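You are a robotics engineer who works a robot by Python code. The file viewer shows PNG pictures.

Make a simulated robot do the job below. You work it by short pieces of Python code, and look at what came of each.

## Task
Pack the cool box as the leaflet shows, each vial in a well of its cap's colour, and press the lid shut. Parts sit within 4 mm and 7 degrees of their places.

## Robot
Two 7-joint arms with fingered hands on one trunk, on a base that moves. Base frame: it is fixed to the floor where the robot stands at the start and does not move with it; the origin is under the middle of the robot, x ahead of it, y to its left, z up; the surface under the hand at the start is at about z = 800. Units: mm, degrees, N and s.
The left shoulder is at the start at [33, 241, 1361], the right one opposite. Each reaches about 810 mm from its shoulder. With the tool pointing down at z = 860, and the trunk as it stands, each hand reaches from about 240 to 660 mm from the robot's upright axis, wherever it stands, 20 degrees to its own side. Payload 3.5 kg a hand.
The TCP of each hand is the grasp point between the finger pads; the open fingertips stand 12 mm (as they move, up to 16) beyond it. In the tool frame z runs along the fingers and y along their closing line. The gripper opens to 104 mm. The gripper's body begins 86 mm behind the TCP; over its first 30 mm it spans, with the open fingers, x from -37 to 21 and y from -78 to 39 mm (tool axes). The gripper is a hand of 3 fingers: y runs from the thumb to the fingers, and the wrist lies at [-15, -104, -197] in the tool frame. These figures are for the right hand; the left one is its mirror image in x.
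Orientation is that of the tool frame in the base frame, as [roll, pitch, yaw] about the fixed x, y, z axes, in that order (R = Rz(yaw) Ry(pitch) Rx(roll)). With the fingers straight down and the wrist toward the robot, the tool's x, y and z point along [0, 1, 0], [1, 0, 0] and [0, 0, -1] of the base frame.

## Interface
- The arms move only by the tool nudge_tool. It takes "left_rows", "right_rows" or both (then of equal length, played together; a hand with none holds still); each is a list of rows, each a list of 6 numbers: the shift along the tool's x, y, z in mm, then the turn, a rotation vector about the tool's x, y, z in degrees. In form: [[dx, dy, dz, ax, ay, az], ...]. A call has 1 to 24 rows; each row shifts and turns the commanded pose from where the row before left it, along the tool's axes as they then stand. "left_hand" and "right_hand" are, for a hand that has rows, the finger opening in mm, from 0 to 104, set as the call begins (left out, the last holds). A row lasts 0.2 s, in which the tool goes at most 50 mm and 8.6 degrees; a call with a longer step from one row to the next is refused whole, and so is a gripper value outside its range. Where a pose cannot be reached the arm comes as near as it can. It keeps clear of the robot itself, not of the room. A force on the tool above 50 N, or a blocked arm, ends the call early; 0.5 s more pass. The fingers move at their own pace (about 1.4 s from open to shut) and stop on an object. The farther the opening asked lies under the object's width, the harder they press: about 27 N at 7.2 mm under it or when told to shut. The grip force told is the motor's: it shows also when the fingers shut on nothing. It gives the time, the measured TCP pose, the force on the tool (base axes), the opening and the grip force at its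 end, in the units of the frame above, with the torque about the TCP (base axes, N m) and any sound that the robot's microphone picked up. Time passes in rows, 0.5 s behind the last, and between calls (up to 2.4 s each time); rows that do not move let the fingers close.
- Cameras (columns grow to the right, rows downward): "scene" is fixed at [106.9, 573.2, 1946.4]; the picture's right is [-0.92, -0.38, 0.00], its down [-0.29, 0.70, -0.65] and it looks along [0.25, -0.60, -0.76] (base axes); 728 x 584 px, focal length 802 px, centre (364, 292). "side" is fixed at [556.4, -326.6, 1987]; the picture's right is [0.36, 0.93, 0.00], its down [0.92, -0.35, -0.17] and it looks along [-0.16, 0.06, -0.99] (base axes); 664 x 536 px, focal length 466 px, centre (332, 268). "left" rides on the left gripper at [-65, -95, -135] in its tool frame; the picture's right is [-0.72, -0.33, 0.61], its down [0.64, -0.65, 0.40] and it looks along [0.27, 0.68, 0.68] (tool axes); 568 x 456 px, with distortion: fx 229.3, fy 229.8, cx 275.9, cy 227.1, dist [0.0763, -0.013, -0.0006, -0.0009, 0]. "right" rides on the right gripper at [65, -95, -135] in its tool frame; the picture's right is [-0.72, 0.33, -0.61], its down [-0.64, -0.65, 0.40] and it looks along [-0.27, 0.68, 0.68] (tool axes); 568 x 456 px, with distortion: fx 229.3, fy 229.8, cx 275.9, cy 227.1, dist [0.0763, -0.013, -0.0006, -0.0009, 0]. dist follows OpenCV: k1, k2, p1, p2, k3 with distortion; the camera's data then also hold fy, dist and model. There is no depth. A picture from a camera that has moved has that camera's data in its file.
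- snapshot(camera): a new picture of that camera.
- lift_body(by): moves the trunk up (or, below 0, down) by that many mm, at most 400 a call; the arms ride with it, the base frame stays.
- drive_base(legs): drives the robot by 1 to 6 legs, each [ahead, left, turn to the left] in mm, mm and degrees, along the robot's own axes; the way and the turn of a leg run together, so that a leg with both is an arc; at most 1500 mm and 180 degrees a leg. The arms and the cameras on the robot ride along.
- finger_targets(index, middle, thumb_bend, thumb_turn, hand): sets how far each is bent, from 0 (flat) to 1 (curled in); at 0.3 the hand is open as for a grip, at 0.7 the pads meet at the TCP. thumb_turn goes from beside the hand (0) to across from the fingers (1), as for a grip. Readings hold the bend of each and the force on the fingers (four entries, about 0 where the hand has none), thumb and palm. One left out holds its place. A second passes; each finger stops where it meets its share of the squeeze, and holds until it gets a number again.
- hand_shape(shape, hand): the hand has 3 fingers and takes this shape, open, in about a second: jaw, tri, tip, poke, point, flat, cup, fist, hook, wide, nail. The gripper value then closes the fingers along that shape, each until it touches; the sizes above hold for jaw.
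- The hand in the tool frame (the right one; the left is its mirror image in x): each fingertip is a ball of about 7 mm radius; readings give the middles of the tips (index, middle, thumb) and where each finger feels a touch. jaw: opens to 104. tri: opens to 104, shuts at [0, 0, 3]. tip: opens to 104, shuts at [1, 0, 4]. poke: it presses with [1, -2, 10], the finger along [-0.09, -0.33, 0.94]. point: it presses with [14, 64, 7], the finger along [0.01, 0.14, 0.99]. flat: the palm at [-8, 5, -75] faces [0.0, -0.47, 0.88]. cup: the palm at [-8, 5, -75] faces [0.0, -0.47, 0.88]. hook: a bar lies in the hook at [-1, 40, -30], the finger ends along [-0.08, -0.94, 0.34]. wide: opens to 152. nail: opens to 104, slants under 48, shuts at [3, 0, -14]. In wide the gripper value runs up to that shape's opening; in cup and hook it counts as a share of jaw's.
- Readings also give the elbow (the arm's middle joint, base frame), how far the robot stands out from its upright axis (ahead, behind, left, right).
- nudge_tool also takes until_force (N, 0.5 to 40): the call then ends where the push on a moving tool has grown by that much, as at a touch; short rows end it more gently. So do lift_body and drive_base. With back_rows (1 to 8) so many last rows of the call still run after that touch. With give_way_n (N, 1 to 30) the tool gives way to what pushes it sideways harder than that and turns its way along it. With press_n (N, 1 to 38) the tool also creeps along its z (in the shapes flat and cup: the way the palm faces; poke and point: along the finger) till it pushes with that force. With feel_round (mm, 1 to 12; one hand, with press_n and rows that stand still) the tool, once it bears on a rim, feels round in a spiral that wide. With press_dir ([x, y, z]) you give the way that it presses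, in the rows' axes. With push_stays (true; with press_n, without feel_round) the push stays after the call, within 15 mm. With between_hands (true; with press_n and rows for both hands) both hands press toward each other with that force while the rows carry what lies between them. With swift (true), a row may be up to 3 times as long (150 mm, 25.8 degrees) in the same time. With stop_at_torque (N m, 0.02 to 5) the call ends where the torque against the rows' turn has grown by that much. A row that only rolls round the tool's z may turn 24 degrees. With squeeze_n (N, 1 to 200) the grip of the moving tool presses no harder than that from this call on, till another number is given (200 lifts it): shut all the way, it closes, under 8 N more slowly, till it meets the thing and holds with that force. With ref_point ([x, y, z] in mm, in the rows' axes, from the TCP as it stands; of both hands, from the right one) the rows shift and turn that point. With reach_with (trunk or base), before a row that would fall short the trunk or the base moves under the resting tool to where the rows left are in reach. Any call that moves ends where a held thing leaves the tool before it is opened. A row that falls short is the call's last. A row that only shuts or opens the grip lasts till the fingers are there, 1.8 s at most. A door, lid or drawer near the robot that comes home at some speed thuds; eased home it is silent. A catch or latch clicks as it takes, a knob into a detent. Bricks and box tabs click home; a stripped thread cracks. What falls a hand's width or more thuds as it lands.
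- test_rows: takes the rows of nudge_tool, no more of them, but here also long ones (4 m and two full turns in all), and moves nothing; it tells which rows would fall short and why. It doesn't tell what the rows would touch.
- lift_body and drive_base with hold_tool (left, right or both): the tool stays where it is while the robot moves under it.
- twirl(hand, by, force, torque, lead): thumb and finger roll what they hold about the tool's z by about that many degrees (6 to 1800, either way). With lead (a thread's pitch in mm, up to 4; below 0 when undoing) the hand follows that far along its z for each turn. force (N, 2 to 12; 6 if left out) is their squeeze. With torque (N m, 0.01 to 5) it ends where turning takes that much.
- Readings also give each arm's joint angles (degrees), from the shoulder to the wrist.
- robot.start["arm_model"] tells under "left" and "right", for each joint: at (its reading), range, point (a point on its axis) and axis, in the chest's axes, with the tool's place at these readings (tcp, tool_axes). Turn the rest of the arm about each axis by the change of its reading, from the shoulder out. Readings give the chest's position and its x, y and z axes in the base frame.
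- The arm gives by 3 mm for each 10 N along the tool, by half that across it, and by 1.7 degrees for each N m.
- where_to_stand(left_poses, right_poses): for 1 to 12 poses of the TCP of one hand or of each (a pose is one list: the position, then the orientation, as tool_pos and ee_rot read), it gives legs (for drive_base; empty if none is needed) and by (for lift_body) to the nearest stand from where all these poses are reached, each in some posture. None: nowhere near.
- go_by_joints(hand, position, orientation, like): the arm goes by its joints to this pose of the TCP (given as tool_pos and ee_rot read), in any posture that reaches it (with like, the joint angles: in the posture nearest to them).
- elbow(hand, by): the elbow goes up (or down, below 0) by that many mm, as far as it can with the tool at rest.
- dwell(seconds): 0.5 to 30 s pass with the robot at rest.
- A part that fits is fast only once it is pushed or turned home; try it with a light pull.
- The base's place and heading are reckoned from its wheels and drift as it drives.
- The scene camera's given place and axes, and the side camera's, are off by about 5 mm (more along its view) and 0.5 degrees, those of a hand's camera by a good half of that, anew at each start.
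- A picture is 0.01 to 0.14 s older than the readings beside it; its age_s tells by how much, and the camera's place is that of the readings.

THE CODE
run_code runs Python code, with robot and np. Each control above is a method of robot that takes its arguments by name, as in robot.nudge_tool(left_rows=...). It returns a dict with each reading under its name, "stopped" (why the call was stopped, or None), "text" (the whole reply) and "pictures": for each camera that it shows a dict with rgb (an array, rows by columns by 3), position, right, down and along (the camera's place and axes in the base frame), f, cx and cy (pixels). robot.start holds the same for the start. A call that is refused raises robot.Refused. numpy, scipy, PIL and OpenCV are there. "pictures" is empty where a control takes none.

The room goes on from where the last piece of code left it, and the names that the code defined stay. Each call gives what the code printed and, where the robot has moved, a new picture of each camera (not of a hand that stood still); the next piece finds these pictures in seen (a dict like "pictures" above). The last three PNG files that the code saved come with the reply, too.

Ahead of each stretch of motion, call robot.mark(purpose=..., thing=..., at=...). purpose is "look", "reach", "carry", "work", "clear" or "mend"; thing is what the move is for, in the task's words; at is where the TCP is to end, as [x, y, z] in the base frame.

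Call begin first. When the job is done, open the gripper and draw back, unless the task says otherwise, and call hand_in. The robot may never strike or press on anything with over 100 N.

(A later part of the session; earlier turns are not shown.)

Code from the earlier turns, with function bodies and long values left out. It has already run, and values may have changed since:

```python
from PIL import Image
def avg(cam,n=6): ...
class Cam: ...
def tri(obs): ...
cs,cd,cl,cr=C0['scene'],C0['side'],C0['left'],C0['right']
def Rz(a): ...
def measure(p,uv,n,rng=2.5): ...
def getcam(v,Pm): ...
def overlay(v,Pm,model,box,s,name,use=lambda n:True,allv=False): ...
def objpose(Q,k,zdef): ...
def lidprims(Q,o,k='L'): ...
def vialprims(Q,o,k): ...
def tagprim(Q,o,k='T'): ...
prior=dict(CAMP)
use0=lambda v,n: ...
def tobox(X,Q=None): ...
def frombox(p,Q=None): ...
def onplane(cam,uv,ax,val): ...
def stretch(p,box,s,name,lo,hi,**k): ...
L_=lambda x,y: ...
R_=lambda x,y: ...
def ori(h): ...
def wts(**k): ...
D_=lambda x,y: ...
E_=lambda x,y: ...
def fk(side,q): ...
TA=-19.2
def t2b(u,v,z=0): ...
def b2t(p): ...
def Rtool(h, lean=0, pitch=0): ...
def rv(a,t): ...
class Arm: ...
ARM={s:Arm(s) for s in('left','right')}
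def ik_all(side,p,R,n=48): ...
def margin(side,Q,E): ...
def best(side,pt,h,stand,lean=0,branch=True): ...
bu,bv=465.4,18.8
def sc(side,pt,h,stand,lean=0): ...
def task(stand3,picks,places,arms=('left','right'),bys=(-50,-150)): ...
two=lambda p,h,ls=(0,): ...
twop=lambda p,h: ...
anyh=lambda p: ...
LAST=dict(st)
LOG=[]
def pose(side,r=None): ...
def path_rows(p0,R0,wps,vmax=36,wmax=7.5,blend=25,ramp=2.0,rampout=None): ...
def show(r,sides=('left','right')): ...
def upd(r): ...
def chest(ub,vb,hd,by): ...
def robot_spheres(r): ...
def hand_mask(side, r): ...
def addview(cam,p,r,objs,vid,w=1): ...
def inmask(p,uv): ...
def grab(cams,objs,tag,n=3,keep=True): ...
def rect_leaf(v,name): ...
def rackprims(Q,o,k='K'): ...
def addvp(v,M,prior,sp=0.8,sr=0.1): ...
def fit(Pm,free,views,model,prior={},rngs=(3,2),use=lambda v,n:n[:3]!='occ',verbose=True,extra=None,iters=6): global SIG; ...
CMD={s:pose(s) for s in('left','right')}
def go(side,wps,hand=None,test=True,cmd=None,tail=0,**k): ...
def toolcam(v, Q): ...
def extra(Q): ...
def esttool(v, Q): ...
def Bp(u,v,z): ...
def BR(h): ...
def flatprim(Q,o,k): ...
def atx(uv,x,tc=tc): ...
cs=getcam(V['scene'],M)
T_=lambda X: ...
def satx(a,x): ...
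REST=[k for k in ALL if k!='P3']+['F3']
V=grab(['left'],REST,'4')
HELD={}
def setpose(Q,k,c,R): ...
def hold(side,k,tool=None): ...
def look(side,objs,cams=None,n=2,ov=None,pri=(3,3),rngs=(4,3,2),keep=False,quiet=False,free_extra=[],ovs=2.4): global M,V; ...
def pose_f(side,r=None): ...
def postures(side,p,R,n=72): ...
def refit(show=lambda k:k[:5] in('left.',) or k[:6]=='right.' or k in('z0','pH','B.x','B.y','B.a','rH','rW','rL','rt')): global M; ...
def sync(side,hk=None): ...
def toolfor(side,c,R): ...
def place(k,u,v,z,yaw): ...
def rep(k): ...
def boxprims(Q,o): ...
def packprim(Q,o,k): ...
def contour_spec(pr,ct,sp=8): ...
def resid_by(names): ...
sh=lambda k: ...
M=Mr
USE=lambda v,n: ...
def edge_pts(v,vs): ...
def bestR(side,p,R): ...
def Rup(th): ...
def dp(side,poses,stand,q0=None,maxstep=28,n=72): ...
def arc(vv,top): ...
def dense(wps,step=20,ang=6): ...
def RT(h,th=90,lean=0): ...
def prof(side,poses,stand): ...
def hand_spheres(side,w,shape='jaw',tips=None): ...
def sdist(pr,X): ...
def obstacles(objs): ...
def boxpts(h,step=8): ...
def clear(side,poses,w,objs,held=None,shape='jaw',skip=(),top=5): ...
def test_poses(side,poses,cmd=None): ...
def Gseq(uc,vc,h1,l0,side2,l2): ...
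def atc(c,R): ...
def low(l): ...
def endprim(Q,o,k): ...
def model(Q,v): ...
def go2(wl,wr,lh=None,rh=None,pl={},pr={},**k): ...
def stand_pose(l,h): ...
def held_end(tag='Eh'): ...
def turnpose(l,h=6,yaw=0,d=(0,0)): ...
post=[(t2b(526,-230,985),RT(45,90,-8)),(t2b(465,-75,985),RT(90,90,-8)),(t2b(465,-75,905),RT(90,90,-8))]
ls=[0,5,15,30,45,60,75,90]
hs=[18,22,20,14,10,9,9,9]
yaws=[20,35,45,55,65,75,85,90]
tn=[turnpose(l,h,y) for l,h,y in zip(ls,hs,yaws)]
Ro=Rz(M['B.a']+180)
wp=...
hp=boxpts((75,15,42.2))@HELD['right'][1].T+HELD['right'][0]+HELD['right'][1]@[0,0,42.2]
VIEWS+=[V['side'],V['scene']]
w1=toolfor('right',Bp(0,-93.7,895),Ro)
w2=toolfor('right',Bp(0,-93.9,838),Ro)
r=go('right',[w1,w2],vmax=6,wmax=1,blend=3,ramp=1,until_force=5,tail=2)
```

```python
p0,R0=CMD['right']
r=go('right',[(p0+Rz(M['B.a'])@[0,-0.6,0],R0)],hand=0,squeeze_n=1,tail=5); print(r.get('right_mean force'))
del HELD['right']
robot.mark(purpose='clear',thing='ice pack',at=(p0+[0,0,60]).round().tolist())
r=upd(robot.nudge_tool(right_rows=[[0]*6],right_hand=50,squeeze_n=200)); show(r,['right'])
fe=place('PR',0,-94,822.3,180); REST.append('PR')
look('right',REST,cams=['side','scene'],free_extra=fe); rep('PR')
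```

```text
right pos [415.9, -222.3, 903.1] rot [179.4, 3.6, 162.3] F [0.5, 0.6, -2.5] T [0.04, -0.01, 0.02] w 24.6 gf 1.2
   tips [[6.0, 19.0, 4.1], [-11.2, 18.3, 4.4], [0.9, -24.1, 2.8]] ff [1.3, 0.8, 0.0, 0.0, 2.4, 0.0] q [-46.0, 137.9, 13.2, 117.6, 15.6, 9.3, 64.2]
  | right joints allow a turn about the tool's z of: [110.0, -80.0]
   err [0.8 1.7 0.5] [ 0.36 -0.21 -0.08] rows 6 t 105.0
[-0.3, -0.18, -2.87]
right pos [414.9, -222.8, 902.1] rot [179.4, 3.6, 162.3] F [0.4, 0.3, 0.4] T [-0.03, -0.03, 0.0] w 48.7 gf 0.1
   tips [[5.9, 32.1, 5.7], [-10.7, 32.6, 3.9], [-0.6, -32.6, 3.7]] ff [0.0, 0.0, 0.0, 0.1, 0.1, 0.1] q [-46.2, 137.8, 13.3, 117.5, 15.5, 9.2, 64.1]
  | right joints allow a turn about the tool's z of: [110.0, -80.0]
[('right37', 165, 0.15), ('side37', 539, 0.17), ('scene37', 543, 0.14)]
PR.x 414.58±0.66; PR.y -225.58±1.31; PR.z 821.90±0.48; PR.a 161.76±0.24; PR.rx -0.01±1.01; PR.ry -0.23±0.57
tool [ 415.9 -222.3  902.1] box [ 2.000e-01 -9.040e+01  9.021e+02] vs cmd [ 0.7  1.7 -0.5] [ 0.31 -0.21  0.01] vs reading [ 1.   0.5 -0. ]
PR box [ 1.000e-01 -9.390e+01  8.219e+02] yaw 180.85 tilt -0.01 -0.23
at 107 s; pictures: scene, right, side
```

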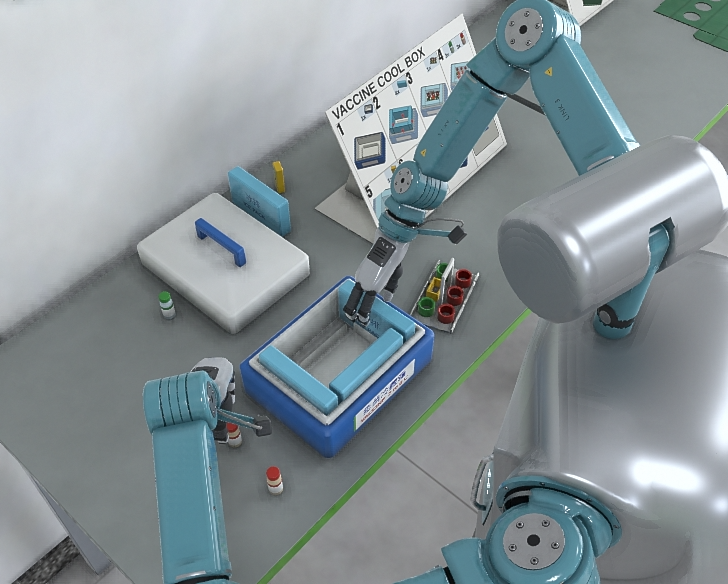

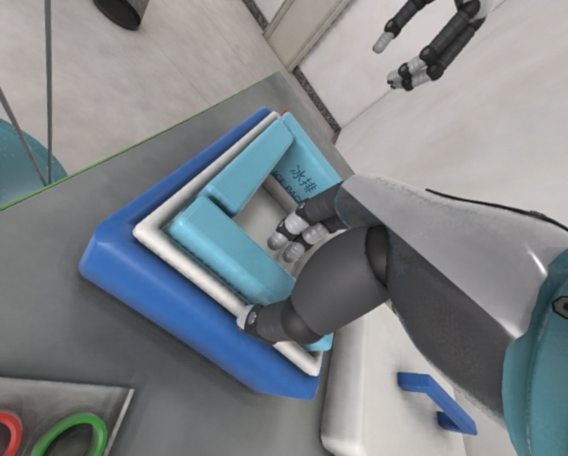

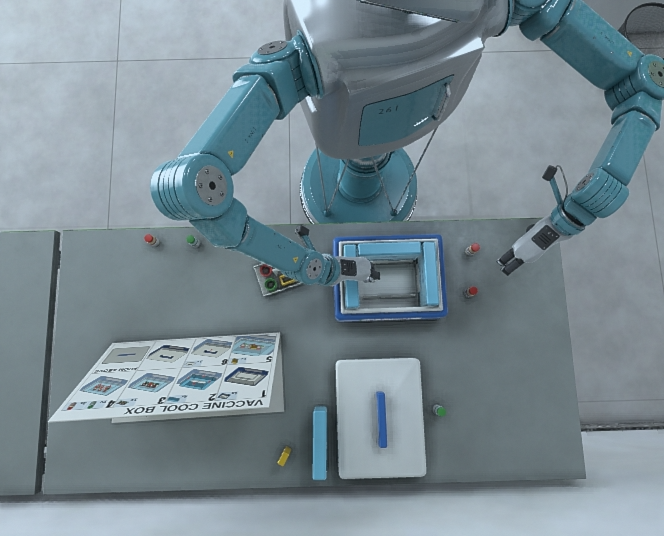

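```python
prior['PR.z']=(822.2,0.7)
Rc_=np.array(LAST['chest axes']).T; pc_=np.array(LAST['chest position'])
for pt,h in [((465,-75,960),90),((540,-100,980),88)]:
    Q,E,L=ik_all('right',Rc_.T@(t2b(*pt)-pc_),Rc_.T@RT(h),36); print(pt)
    for q,e in zip(Q[:36],E[:36]): 
        e=pc_+Rc_@e
        if e[1]<-250: print(q.round(),e.round())
POS={'P4':('right',(849,-161,866),88,0),'P4l':('right',(849,-161,866),88,-10),'P4up':('right',(849,-161,970),88,0),'P4s180':('right',(bu+61,bv,980),180,0),'P4s0':('right',(bu+61,bv,980),0,0),'P4s0d':('right',(bu+61,bv,902),0,0),
'K180':('right',(437,-239,875),197.5,0),'K0':('right',(437,-239,875),17.5,0),'Ks0':('right',(bu,bv,1000),0,0),'Ks180':('right',(bu,bv,1000),180,0),
'r1':('left',(395,241,845),-53,0),'r2':('left',(504,227,845),-53,0),'r3':('right',(347,-579,845),0,0),'g2':('right',(353,-474,845),0,0),'g1':('right',(789,128,845),35,0),'g1L':('left',(789,128,845),-20,0),
'wFL':('left',(bu+19,bv+46,885),-53,0),'wFM':('left',(bu+19,bv,885),-90,0),'wFR':('right',(bu+19,bv-46,950),53,0),'wNL':('right',(bu-19,bv+46,950),53,0),'wNR':('right',(bu-19,bv-46,950),127,0),'wNRl':('left',(bu-19,bv-46,950),-53,0),
'T':('right',(881,-245,855),-32,0),'Ts':('right',(bu-19,bv,960),90,0),'Ts-':('right',(bu-19,bv,960),-90,0),'L':('right',(798,-17,885),90,0),'Ls':('right',(bu,bv,990),0,0),'Ls180':('right',(bu,bv,990),180,0)}
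stands=[(0,0,19.2,-150),(120,-60,35,-150),(120,-60,40,-150),(110,-60,40,-200),(120,-60,0,-150),(120,-60,-10,-150),(60,-30,10,-150)]
print(' '*8,stands)
for k,(s,p,h,l) in POS.items():
    print('%-8s'%k,s[0],' '.join('%4.0f/%3.0f   '%best(s,p,h,sd_,l)[:2] for sd_ in stands))
```

```text
(465, -75, 960)
[  30.   12.   10.  119.   55. -124.  -44.] [ 207. -305.  951.]
[  32.    3.   15.  119.   47. -131.  -51.] [ 217. -266.  949.]
[ 144.    5.  165.  119. -104.  -45. -153.] [ 290. -272. 1411.]
[ 146.   13.  171.  119. -112.  -37. -148.] [ 279. -312. 1412.]
[ 147.   21.  176.  119. -123.  -29. -141.] [ 268. -350. 1406.]
[ 147.   29. -178.  119. -140.  -22. -127.] [ 256. -387. 1393.]
[ 146.   38. -172.  119. -167.  -18. -104.] [ 244. -421. 1374.]
[ 144.   46. -165.  119.  161.  -18.  -75.] [ 232. -451. 1349.]
[ 140.   54. -157.  119.  136.  -23.  -53.] [ 221. -476. 1319.]
[ 132.   61. -145.  119.  121.  -30.  -41.] [ 210. -495. 1284.]
[ 119.   67. -127.  119.  110.  -38.  -34.] [ 201. -508. 1247.]
[  98.   70. -102.  119.  103.  -47.  -30.] [ 192. -515. 1207.]
[ 74.  70. -73. 119.  97. -55. -28.] [ 186. -514. 1167.]
[ 54.  66. -50. 119.  92. -64. -28.] [ 182. -507. 1127.]
[ 42.  60. -33. 119.  88. -73. -28.] [ 179. -493. 1088.]
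[ 35.  52. -22. 119.  83. -82. -28.] [ 179. -473. 1053.]
[ 31.  45. -13. 119.  79. -91. -30.] [ 181. -447. 1021.]
[ 29.  36.  -7. 119.  74. -99. -32.] [ 185. -416.  995.]
[  29.   28.   -1.  119.   69. -108.  -35.] [ 190. -382.  973.]
[  29.   20.    5.  119.   63. -116.  -39.] [ 198. -344.  959.]
(540, -100, 980)
[  41.   18.   10.  101.   56. -120.  -49.] [ 248. -339.  990.]
[  43.   11.   16.  101.   47. -126.  -55.] [ 260. -305.  987.]
[  45.    4.   22.  101.   36. -132.  -63.] [ 272. -272.  991.]
[ 137.    0.  154.  101. -108.  -61. -141.] [ 311. -253. 1386.]
[ 140.    7.  161.  101. -115.  -53. -138.] [ 301. -286. 1395.]
[ 142.   14.  167.  101. -125.  -46. -132.] [ 289. -320. 1397.]
[ 144.   22.  173.  101. -136.  -40. -125.] [ 277. -354. 1394.]
[ 144.   29.  180.  101. -151.  -35. -114.] [ 265. -386. 1384.]
[ 144.   36. -173.  101. -168.  -33. -101.] [ 253. -416. 1369.]
[ 142.   44. -166.  101.  173.  -32.  -86.] [ 242. -443. 1348.]
[ 138.   51. -156.  101.  156.  -34.  -72.] [ 232. -466. 1322.]
[ 132.   57. -144.  101.  140.  -39.  -60.] [ 223. -485. 1293.]
[ 122.   63. -129.  101.  128.  -44.  -52.] [ 216. -498. 1260.]
[ 107.   66. -109.  101.  118.  -51.  -46.] [ 210. -505. 1226.]
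[ 88.  67. -85. 101. 110. -58. -42.] [ 207. -507. 1190.]
[ 70.  65. -62. 101. 103. -66. -39.] [ 205. -503. 1155.]
[ 57.  60. -44. 101.  96. -74. -38.] [ 206. -493. 1120.]
[ 49.  54. -30. 101.  90. -82. -38.] [ 209. -477. 1088.]
[ 44.  48. -19. 101.  84. -90. -38.] [ 213. -457. 1059.]
[ 41.  40. -11. 101.  78. -98. -39.] [ 220. -432. 1034.]
[  40.   33.   -3.  101.   71. -105.  -42.] [ 228. -403. 1014.]
[  40.   26.    3.  101.   64. -113.  -45.] [ 238. -372.  999.]
         [(0, 0, 19.2, -150), (120, -60, 35, -150), (120, -60, 40, -150), (110, -60, 40, -200), (120, -60, 0, -150), (120, -60, -10, -150), (60, -30, 10, -150)]
P4       r  -99/738      32/571      41/560      42/552     -99/693     -99/736     -99/711   
P4l      r  -99/705      54/538      56/527      52/519     -99/660     -99/702     -99/678   
P4up     r  -99/725      39/554      41/543      37/544     -99/679     -99/722     -99/698   
P4s180   r   17/548      32/411      35/390      30/387       7/560     -99/598      18/550   
P4s0     r   27/354       4/253      -1/232      -2/226      21/388      12/421      31/367   
P4s0d    r   31/369       9/274       4/254      -1/232      22/402      13/434      32/382   
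K180     r   21/416       6/262       3/250      -1/228      27/390      28/430      24/397   
K0       r    5/257     -17/154     -16/160     -23/125      -5/210       2/244      -2/226   
Ks0      r   16/306      -1/230      -5/211      -6/208      17/352      10/382      21/326   
Ks180    r   22/494      30/364      25/343      24/342      15/511      -1/549      23/499   
r1       l   42/409      36/387      41/407      36/388       9/278       7/265      22/333   
r2       l   47/506      48/474      40/495      41/480      25/346      20/322      45/421   
r3       r   37/435      18/414      16/432      15/421      25/343      25/346      34/385   
g2       r   25/346       1/322      -1/339      -1/322       5/260       7/269      14/299   
g1       r  -99/652      56/516      64/496      60/480     -99/659     -99/697     -99/652   
g1L      l  -99/738     -99/683     -99/702     -99/694      50/539      68/501     -99/639   
wFL      l   32/479      35/420      29/438      28/429      10/281       2/245      34/380   
wFM      l   16/548      21/485      14/504      14/496      25/345      16/306      45/448   
wFR      r   18/313     -13/171     -17/152     -20/137      18/315      27/354      16/308   
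wNL      r   19/319      -3/220      -7/200     -10/185      27/351      18/384      22/331   
wNR      r   40/401       3/250      -1/231      -3/222      38/397      30/437      38/394   
wNRl     l   22/458      24/382      19/399      17/399       3/249      -6/208      28/355   
T        r  -99/664      49/500      51/487      47/476     -99/629     -99/671     -99/642   
Ts       r   26/348      -5/209     -10/189     -12/179      28/355      29/394      25/346   
Ts-      r    1/444      24/368      25/348      24/339      -2/494     -12/523       1/467   
L        r  -99/691      54/528      56/513      52/504     -99/667     -99/709     -99/675   
Ls       r   16/306      -1/231      -5/212      -6/207      17/353      10/382      21/326   
Ls180    r   23/494      30/365      25/343      24/341      15/512      -1/549      24/499
at 107 s; pictures: none, as the robot has not moved
```

```python
import inspect
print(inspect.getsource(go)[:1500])
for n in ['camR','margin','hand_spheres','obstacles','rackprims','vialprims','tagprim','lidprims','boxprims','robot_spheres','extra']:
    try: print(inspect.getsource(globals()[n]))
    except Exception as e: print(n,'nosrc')
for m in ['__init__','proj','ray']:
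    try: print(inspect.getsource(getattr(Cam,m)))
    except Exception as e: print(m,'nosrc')
print(LAST['text'])
print(ARM['right'].rng)
Image.fromarray(avg('scene',3)['rgb']).resize((1456,1168)).save('a.png'); Image.fromarray(avg('side',3)['rgb']).resize((1328,1072)).save('b.png')
```

```text
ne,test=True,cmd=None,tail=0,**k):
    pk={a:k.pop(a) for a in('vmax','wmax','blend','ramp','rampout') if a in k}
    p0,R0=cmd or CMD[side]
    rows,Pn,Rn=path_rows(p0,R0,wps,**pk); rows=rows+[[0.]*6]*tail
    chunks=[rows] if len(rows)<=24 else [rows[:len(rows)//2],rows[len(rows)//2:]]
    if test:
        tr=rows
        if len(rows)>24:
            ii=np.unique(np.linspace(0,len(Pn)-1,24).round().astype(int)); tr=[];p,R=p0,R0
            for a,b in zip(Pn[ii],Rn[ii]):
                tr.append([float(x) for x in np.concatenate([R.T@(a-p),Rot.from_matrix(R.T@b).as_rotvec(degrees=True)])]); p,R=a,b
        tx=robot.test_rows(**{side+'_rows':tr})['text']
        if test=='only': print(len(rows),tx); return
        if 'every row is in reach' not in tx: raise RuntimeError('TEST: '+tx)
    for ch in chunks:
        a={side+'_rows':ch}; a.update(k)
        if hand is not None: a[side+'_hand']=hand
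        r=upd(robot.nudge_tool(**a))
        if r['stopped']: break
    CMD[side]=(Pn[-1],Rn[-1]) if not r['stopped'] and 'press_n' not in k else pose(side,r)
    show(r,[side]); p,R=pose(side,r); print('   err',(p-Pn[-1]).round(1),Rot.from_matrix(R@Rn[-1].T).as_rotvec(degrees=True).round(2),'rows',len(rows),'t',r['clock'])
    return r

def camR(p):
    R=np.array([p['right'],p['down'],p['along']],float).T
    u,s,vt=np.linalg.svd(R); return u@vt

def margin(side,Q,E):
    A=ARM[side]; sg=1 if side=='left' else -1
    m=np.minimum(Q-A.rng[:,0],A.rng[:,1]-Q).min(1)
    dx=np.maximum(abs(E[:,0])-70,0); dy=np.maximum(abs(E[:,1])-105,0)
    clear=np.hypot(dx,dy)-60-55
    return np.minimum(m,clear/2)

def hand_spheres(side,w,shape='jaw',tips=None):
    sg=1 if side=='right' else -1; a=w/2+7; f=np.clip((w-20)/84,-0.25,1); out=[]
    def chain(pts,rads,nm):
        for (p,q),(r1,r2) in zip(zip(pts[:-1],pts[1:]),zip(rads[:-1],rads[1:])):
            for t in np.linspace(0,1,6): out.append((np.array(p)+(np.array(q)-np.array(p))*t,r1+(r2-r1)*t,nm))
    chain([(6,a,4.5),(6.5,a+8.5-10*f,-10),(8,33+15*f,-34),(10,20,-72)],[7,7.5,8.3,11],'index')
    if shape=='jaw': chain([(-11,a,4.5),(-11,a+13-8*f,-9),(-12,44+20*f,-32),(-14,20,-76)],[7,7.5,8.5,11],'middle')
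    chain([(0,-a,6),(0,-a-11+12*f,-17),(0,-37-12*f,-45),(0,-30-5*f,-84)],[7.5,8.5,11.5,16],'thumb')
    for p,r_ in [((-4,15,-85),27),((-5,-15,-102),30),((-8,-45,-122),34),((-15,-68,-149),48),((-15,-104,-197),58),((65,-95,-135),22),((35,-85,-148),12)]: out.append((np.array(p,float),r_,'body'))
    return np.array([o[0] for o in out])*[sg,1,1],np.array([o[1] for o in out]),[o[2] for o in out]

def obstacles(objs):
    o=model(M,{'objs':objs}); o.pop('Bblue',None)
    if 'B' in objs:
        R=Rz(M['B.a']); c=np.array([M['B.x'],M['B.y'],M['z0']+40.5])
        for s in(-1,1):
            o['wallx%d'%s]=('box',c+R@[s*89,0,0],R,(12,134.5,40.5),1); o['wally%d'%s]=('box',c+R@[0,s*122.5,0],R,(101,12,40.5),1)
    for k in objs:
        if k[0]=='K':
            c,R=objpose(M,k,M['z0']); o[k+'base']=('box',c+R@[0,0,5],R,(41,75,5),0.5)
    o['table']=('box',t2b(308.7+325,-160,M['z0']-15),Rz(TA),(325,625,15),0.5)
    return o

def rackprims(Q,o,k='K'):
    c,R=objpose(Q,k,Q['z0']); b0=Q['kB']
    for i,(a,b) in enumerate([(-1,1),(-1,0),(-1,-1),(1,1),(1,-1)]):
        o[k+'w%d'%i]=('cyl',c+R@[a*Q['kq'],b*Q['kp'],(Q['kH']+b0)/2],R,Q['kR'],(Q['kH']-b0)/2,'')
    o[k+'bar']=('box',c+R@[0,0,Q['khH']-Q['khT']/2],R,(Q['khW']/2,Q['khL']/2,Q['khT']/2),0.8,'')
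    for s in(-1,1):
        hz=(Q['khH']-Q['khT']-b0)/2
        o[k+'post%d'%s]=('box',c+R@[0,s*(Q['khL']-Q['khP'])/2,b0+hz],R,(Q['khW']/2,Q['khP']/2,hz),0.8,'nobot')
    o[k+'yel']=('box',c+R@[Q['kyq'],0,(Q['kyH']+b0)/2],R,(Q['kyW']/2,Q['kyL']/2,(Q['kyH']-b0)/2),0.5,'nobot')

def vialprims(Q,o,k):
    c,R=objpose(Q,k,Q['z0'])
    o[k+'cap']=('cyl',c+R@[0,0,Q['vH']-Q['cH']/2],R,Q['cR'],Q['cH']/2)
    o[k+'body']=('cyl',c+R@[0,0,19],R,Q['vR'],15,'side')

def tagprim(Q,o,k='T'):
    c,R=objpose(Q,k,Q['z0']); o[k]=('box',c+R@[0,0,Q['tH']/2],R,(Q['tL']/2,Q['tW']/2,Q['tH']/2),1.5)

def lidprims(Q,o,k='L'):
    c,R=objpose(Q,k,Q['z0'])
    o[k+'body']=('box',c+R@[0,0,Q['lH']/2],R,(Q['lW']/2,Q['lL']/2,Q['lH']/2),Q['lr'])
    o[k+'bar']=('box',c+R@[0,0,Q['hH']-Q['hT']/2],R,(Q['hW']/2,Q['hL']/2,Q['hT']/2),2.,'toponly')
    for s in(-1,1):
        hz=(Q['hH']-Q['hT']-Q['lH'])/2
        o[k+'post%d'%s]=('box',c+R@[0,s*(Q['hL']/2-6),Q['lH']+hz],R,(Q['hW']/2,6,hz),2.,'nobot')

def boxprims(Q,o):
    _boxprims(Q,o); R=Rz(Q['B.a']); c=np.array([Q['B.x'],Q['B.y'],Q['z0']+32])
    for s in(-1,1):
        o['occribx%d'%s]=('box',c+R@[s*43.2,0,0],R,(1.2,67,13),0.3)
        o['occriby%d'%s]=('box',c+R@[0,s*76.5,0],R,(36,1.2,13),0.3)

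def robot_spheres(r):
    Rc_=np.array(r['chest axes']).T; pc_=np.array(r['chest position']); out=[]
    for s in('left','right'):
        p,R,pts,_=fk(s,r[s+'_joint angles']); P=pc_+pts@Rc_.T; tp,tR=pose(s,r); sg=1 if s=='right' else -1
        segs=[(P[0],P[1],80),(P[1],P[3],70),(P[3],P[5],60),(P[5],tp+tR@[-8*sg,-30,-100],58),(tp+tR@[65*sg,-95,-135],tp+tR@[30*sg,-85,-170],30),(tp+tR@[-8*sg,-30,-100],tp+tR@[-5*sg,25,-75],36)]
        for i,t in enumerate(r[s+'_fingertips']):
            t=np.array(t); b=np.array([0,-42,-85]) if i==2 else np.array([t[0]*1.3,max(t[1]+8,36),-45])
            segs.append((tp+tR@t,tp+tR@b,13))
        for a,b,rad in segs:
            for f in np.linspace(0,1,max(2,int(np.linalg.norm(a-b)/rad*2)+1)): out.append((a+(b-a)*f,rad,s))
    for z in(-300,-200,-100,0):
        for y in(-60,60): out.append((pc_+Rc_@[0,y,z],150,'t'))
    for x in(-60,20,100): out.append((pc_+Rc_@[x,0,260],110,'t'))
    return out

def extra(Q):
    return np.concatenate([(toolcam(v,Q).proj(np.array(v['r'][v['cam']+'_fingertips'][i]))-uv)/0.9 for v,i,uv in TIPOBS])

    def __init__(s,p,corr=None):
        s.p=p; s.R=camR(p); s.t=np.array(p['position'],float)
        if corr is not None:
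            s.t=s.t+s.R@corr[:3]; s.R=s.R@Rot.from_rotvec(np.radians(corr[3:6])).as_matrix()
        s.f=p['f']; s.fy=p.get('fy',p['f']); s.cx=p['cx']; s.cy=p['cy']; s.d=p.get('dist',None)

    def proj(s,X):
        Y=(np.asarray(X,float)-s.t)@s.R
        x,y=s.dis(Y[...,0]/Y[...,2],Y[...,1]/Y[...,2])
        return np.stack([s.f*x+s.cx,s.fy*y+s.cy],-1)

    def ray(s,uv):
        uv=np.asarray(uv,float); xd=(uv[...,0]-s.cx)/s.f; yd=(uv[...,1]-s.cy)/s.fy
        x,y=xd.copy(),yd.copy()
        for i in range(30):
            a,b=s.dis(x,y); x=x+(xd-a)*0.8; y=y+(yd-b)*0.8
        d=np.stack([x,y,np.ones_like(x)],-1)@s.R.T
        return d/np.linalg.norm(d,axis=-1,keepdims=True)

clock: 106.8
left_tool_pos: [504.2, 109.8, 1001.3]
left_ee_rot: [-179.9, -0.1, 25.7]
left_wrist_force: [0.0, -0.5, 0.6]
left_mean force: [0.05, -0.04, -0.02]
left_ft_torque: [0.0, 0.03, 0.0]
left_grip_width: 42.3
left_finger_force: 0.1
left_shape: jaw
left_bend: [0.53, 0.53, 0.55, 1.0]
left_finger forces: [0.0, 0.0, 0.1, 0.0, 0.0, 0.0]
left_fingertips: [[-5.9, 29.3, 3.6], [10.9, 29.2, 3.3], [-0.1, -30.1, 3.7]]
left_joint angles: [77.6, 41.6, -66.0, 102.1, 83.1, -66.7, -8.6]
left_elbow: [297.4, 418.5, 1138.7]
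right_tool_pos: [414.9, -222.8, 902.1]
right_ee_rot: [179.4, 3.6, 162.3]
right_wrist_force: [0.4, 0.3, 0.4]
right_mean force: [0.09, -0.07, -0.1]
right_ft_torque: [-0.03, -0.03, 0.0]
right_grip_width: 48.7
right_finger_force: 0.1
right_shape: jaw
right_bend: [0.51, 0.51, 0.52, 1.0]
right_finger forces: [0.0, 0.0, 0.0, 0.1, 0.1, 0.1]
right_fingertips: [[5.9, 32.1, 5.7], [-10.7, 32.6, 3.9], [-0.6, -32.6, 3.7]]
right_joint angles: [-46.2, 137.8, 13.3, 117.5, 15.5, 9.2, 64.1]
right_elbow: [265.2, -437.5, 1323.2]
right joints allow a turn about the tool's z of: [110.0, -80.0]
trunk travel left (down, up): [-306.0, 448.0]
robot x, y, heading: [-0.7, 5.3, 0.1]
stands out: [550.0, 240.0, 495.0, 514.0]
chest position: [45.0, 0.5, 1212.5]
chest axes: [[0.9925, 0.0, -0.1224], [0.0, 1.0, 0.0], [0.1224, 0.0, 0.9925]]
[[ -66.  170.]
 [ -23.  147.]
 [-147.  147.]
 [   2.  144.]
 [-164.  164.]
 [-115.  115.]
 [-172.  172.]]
at 107 s; pictures: a.png, b.png
```

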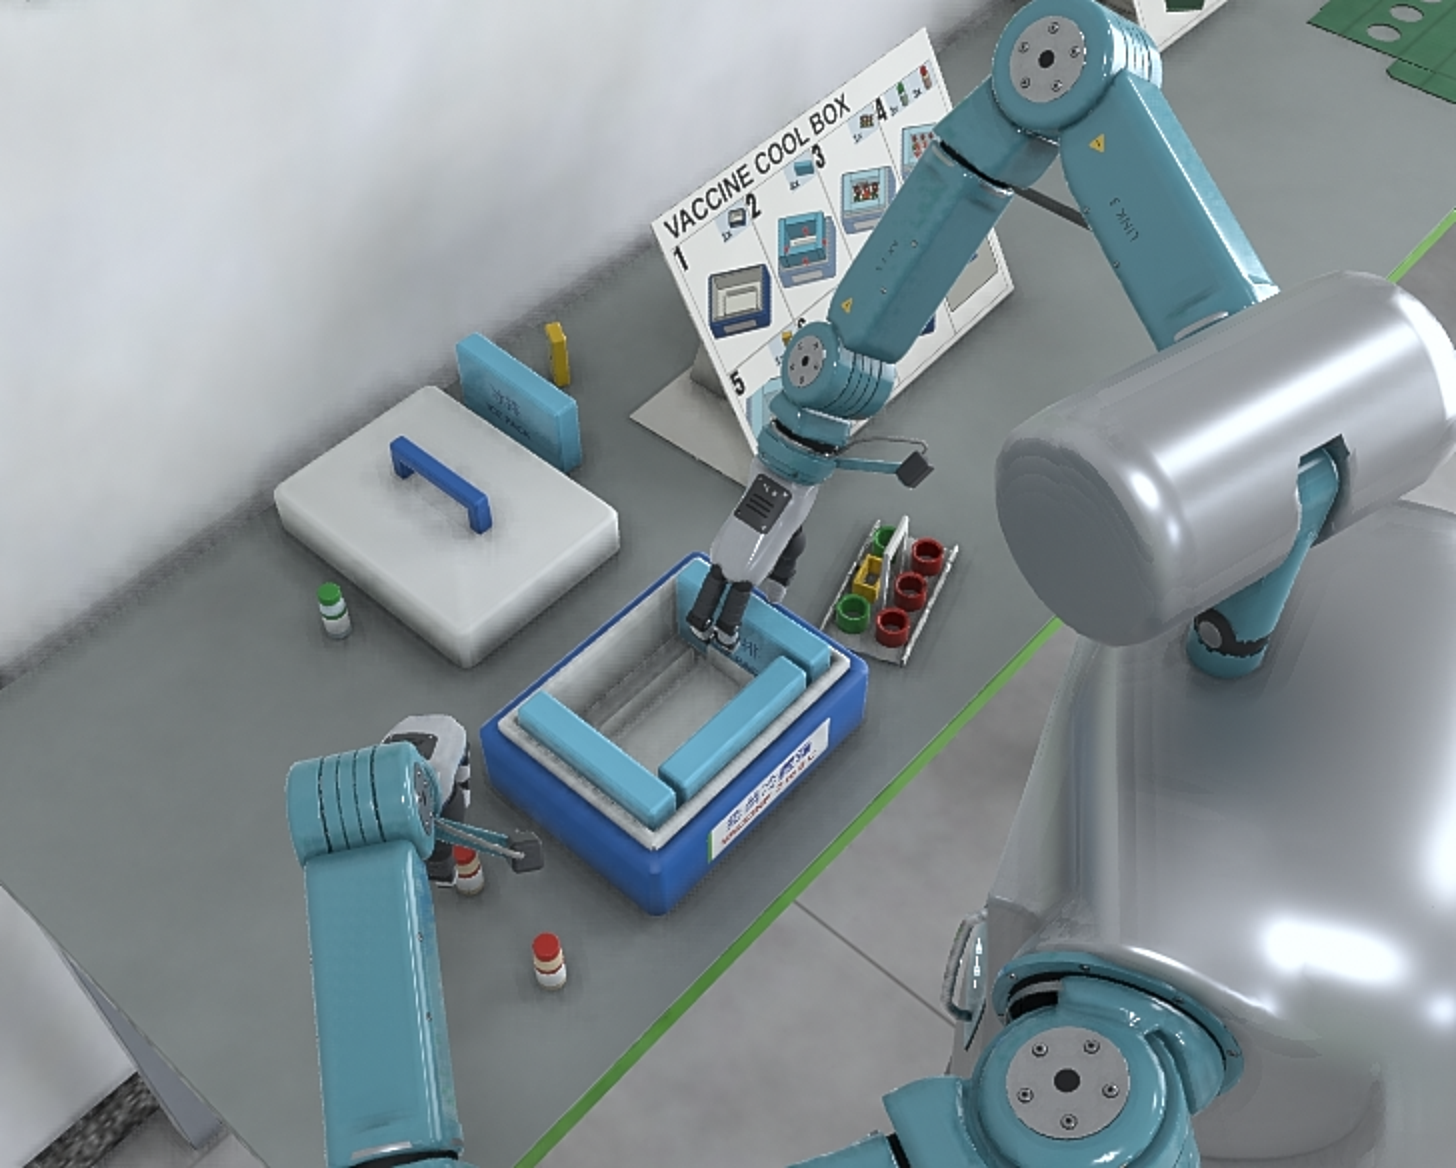

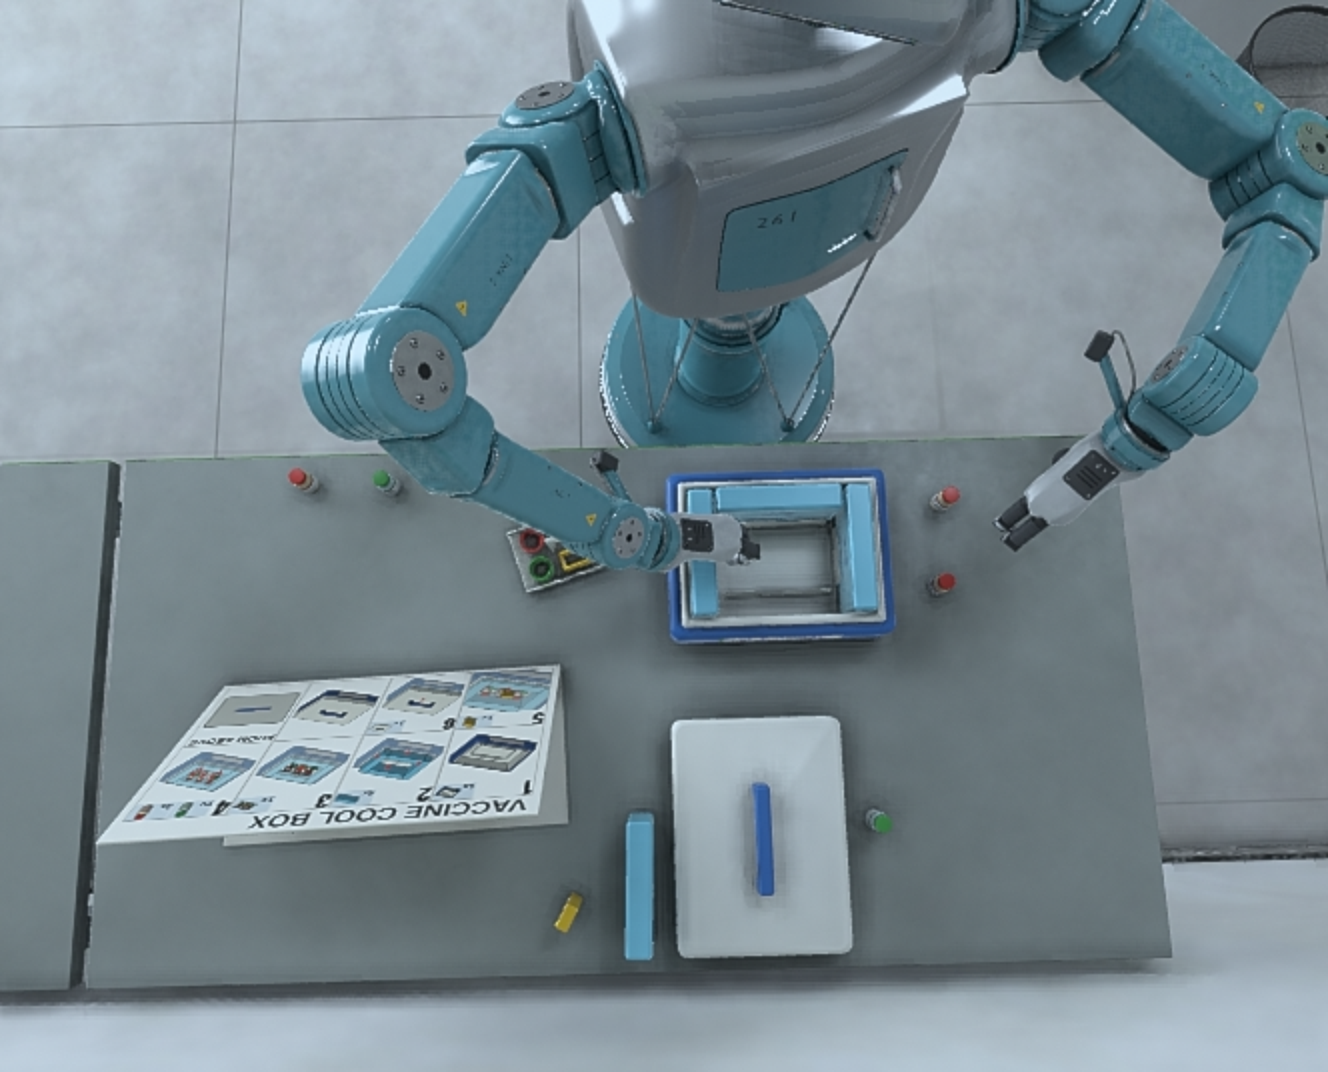

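```python
print([ (l['clock'],l.get('robot x, y, heading')) for l in LOG][::3])
V=grab(['scene','side'],REST,'lf',3,keep=False)
cs,cd=getcam(V['scene'],M),getcam(V['side'],M)
for nm,a,b in [('TL',(326,110.5),(268.5,409.5)),('TR',(462.5,14),(48.5,421)),('BR',(507,145.5),(113,343))]:
    X=tri([(cs,a),(cd,b)]); print(nm,b2t(X).round(0),cs.proj(X).round(1),cd.proj(X).round(1))
def onz(c,uv,z):
    d=c.ray(uv); return c.t+d*(z-c.t[2])/d[2]
for uv in[(280,332.5),(284,411)]: print(b2t(onz(cd,uv,802)).round(0))
print(b2t(onz(cs,(315,208),802)).round(0))
for k in ['P4','T','L','K','r1','r2','r3','g1','g2','B']: print(k,b2t([M[k+'.x'],M[k+'.y'],0]).round(1),round(M.get(k+'.a',0)-TA,1))
print({k:round(v,2) for k,v in M.items() if '.' not in k})
print(ARM['right'].pts.round(0),ARM['right'].wt)
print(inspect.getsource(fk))
```

```text
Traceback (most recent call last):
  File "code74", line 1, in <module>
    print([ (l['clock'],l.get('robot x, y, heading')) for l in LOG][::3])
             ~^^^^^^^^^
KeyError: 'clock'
at 107 s; pictures: none, as the robot has not moved
```

```python
print([ (l.get('clock'),l.get('robot x, y, heading')) for l in LOG][::3])
V=grab(['scene','side'],REST,'lf',3,keep=False)
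cs,cd=getcam(V['scene'],M),getcam(V['side'],M)
for nm,a,b in [('TL',(326,110.5),(268.5,409.5)),('TR',(462.5,14),(48.5,421)),('BR',(507,145.5),(113,343))]:
    X=tri([(cs,a),(cd,b)]); print(nm,b2t(X).round(0),cs.proj(X).round(1),cd.proj(X).round(1))
def onz(c,uv,z):
    d=c.ray(uv); return c.t+d*(z-c.t[2])/d[2]
for uv in[(280,332.5),(284,411)]: print(b2t(onz(cd,uv,802)).round(0))
print(b2t(onz(cs,(315,208),802)).round(0))
for k in ['P4','T','L','K','r1','r2','r3','g1','g2','B']: print(k,b2t([M[k+'.x'],M[k+'.y'],0]).round(1),round(M.get(k+'.a',0)-TA,1))
print({k:round(float(v),2) for k,v in M.items() if '.' not in k})
print(ARM['right'].pts.round(0),ARM['right'].wt)
```

```text
[(2.4, [-0.8, 5.3, 0.1]), (7.3, [-0.7, 5.2, 0.1]), (12.8, [-0.7, 5.3, 0.1]), (19.8, [-0.7, 5.3, 0.1]), (26.3, [-0.7, 5.3, 0.1]), (31.6, [-0.7, 5.3, 0.1]), (41.8, [-0.7, 5.3, 0.1]), (47.5, [-0.7, 5.3, 0.1]), (51.3, [-0.7, 5.3, 0.1]), (59.4, [-0.7, 5.3, 0.1]), (82.6, [-0.7, 5.3, 0.1]), (94.9, [-0.7, 5.3, 0.1]), (105.0, [-0.7, 5.3, 0.1])]
TL [ 743. -253. 1065.] [325.1 110.5] [267.9 408.9]
TR [ 753. -669. 1065.] [462.7  14. ] [ 48.6 421.1]
BR [ 604. -675.  802.] [507.1 145.5] [113.1 343.1]
[ 590. -256.  802.]
[ 781. -249.  802.]
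[ 783. -250.  802.]
P4 [ 847.1 -161.1    0. ] -1.8
T [ 879.1 -245.4    0. ] -31.2
L [796.6 -17.7   0. ] 89.9
K [ 437.4 -239.     0. ] 17.4
r1 [395.2 237.9   0. ] 19.2
r2 [503.4 224.1   0. ] 19.2
r3 [ 348.5 -576.9    0. ] 19.2
g1 [787.3 126.1   0. ] 19.2
g2 [ 354.1 -472.4    0. ] 19.2
B [465.4  17.2   0. ] 0.1
{'z0': 800.29, 'pL': 149.97, 'pW': 30.18, 'pH': 84.7, 'pr': 5.06, 'bW': 202.96, 'bL': 269.22, 'bH': 81.59, 'br': 13.46, 'rW': 174.6, 'rL': 240.9, 'rH': 88.25, 'rt': 10.53, 'rr': 3.47, 'lW': 202.45, 'lL': 267.62, 'lH': 52.26, 'lr': 6.81, 'hL': 118.01, 'hW': 17.02, 'hH': 92.31, 'hT': 12.0, 'vH': 54.03, 'cR': 9.62, 'cH': 8.18, 'vR': 11.08, 'tL': 29.54, 'tW': 14.18, 'tH': 61.79, 'kp': 45.84, 'kq': 18.98, 'kR': 14.89, 'kH': 26.4, 'khL': 51.74, 'khW': 6.05, 'khH': 85.37, 'kL': 146.0, 'kW': 78.0, 'kT': 8.0, 'kyq': 18.98, 'kyH': 26.51, 'kyW': 22.78, 'kyL': 37.52, 'kB': 5.43, 'khT': 12.43, 'khP': 5.86}
[[  20. -174.    0.]
 [  20. -240.    0.]
 [  20. -240.  -90.]
 [  49. -240. -302.]
 [  20. -240. -391.]
 [  20. -241. -580.]
 [  20. -241. -635.]] [ -15.06384223 -104.47332865 -197.29751082]
at 107 s; pictures: none, as the robot has not moved
```

```python
def leafd(X):
    T=np.asarray(X)@Rz(TA)   # table coords
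    P=T[...,[0,2]]; A=np.array([[590.,800],[743,1067],[786,800]]); d=np.full(P.shape[:-1],1e9); ins=np.ones(P.shape[:-1],bool)
    for i in range(3):
        a,b=A[i],A[(i+1)%3]; e=b-a; t=np.clip(((P-a)@e)/(e@e),0,1); d=np.minimum(d,np.linalg.norm(P-a-t[...,None]*e,axis=-1))
        ins&=(e[0]*(P[...,1]-a[1])-e[1]*(P[...,0]-a[0]))<0
    d=np.where(ins,0,d); dv=np.maximum(np.maximum(T[...,1]+249,-680-T[...,1]),0)
    return np.minimum(np.hypot(d,dv),965-T[...,0])
def armclr(side,p,R,c,Rch,E):
    """clearance of hand+forearm+upper arm to leaflet/wall for each elbow E (chest frame)"""
    sg=1 if side=='right' else -1
    H=np.array([(-4,15,-85,27),(-5,-15,-102,30),(-8,-45,-122,34),(-15,-68,-149,42),(-15,-104,-197,48),(65,-95,-135,22),(35,-85,-148,12),(0,45,-35,12),(0,-45,-45,12),(0,0,0,10)],float)
    h=(leafd(p+(H[:,:3]*[sg,1,1])@R.T)-H[:,3]).min()
    W=p+R@ARM[side].wt; Ew=c+E@Rch.T; S_=c+Rch@ARM[side].pts[1]; f=np.linspace(0,1,9)
    fa=(leafd(W+(Ew[:,None]-W)*f[None,:,None])-(45+17*f)).min(1)
    ua=(leafd(S_+(Ew[:,None]-S_)*f[None,:,None])-62).min(1)
    return np.minimum(h,np.minimum(fa,ua))
def RL(h,lx=0):
    # heading h (table), wrist leaning by lx degrees toward tool +x
    return Rtool(h+TA,-lx)
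print((RL(0,20)@[0,0,-1])@Rz(TA))
def ev(side,pt,R,stand,branch=-1):
    c,Rch=chest(*stand); p=t2b(*pt); Q,E,L=ik_all(side,Rch.T@(p-c),Rch.T@R,48)
    if len(Q)==0: return -99,L,-99,None
    m=margin(side,Q,E); m=np.where(Q[:,5]*branch<0,-90,m); m=np.where((c+E@Rch.T)[:,2]<980,-90,m)
    cl=armclr(side,p,R,c,Rch,E); i=m.argmax(); good=m>max(0,m[i]-15)
    return round(m[i]),round(L),round(cl[good].min()) if good.any() else -99,Q[i].round()
for side,h,lxs,sts in [('left',-92,(0,-10,-20),[(125,vb,hd,by) for by in(-150,-230) for hd in(-15,-25,-35,-45) for vb in(-100,-200)]),('right',-92,(0,-10,-20),[(125,vb,hd,by) for by in(-150,-230) for hd in(25,35,45) for vb in(0,100,200)])]:
    for st in sts:
        print(side,st,[ev(side,(847,-161,866),RL(h,lx),st)[:3] for lx in lxs])
```

```text
[1.86245623e-17 3.42020143e-01 9.39692621e-01]
left (125, -100, -15, -150) [(-99, np.float64(657.4508630983611), -99), (-99, np.float64(624.9584247118215), -99), (-99, np.float64(594.7461001935984), -99)]
left (125, -200, -15, -150) [(-99, np.float64(638.4504488657856), -99), (-99, np.float64(605.1372355835653), -99), (29, 574, 64)]
left (125, -100, -25, -150) [(-99, np.float64(617.7293513411742), -99), (-99, np.float64(585.1799344592597), -99), (45, 555, 64)]
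left (125, -200, -25, -150) [(-99, np.float64(601.5886632419977), -99), (35, 568, 69), (55, 537, 64)]
left (125, -100, -35, -150) [(16, 582, 51), (49, 549, 69), (64, 519, 64)]
left (125, -200, -35, -150) [(33, 570, 51), (55, 537, 69), (65, 506, 64)]
left (125, -100, -45, -150) [(47, 552, 51), (62, 519, 69), (67, 489, 64)]
left (125, -200, -45, -150) [(47, 546, 51), (57, 513, 69), (64, 483, 64)]
left (125, -100, -15, -230) [(-99, np.float64(628.4860685108677), -99), (-99, np.float64(595.2641077322295), -99), (39, 563, 64)]
left (125, -200, -15, -230) [(-99, np.float64(609.2613417864252), -99), (28, 575, 69), (52, 542, 64)]
left (125, -100, -25, -230) [(-99, np.float64(588.1992379630676), -99), (45, 555, 69), (62, 523, 64)]
left (125, -200, -25, -230) [(31, 572, 51), (53, 538, 69), (63, 505, 64)]
left (125, -100, -35, -230) [(47, 552, 51), (59, 519, 69), (66, 487, 64)]
left (125, -200, -35, -230) [(45, 542, 51), (54, 508, 69), (62, 475, 64)]
left (125, -100, -45, -230) [(49, 524, 51), (59, 490, 69), (56, 457, 64)]
left (125, -200, -45, -230) [(46, 519, 51), (55, 485, 69), (55, 453, 64)]
right (125, 0, 25, -150) [(-99, np.float64(586.2326235930857), -99), (28, 556, 52), (22, 530, 63)]
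right (125, 100, 25, -150) [(30, 572, 28), (32, 540, 52), (28, 513, 63)]
right (125, 200, 25, -150) [(29, 574, 28), (36, 543, 52), (36, 515, 63)]
right (125, 0, 35, -150) [(26, 551, 28), (23, 521, 52), (23, 494, 54)]
right (125, 100, 35, -150) [(33, 541, 28), (30, 510, 52), (27, 483, 63)]
right (125, 200, 35, -150) [(43, 549, 28), (38, 518, 52), (38, 491, 63)]
right (125, 0, 45, -150) [(29, 521, 28), (27, 491, 50), (22, 465, 49)]
right (125, 100, 45, -150) [(39, 518, 28), (35, 487, 52), (31, 460, 63)]
right (125, 200, 45, -150) [(51, 533, 28), (46, 503, 52), (42, 477, 63)]
right (125, 0, 25, -230) [(20, 556, 28), (21, 524, 48), (15, 495, 39)]
right (125, 100, 25, -230) [(23, 542, 28), (25, 509, 52), (22, 479, 63)]
right (125, 200, 25, -230) [(33, 546, 28), (31, 513, 52), (30, 483, 63)]
right (125, 0, 35, -230) [(21, 521, 28), (20, 489, 35), (12, 459, 28)]
right (125, 100, 35, -230) [(28, 512, 28), (24, 479, 52), (21, 449, 61)]
right (125, 200, 35, -230) [(40, 522, 28), (36, 490, 52), (33, 460, 63)]
right (125, 0, 45, -230) [(27, 492, 28), (23, 460, 36), (21, 430, 33)]
right (125, 100, 45, -230) [(37, 491, 28), (34, 458, 52), (31, 428, 63)]
right (125, 200, 45, -230) [(50, 509, 28), (46, 477, 52), (43, 448, 63)]
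at 107 s; pictures: none, as the robot has not moved
```

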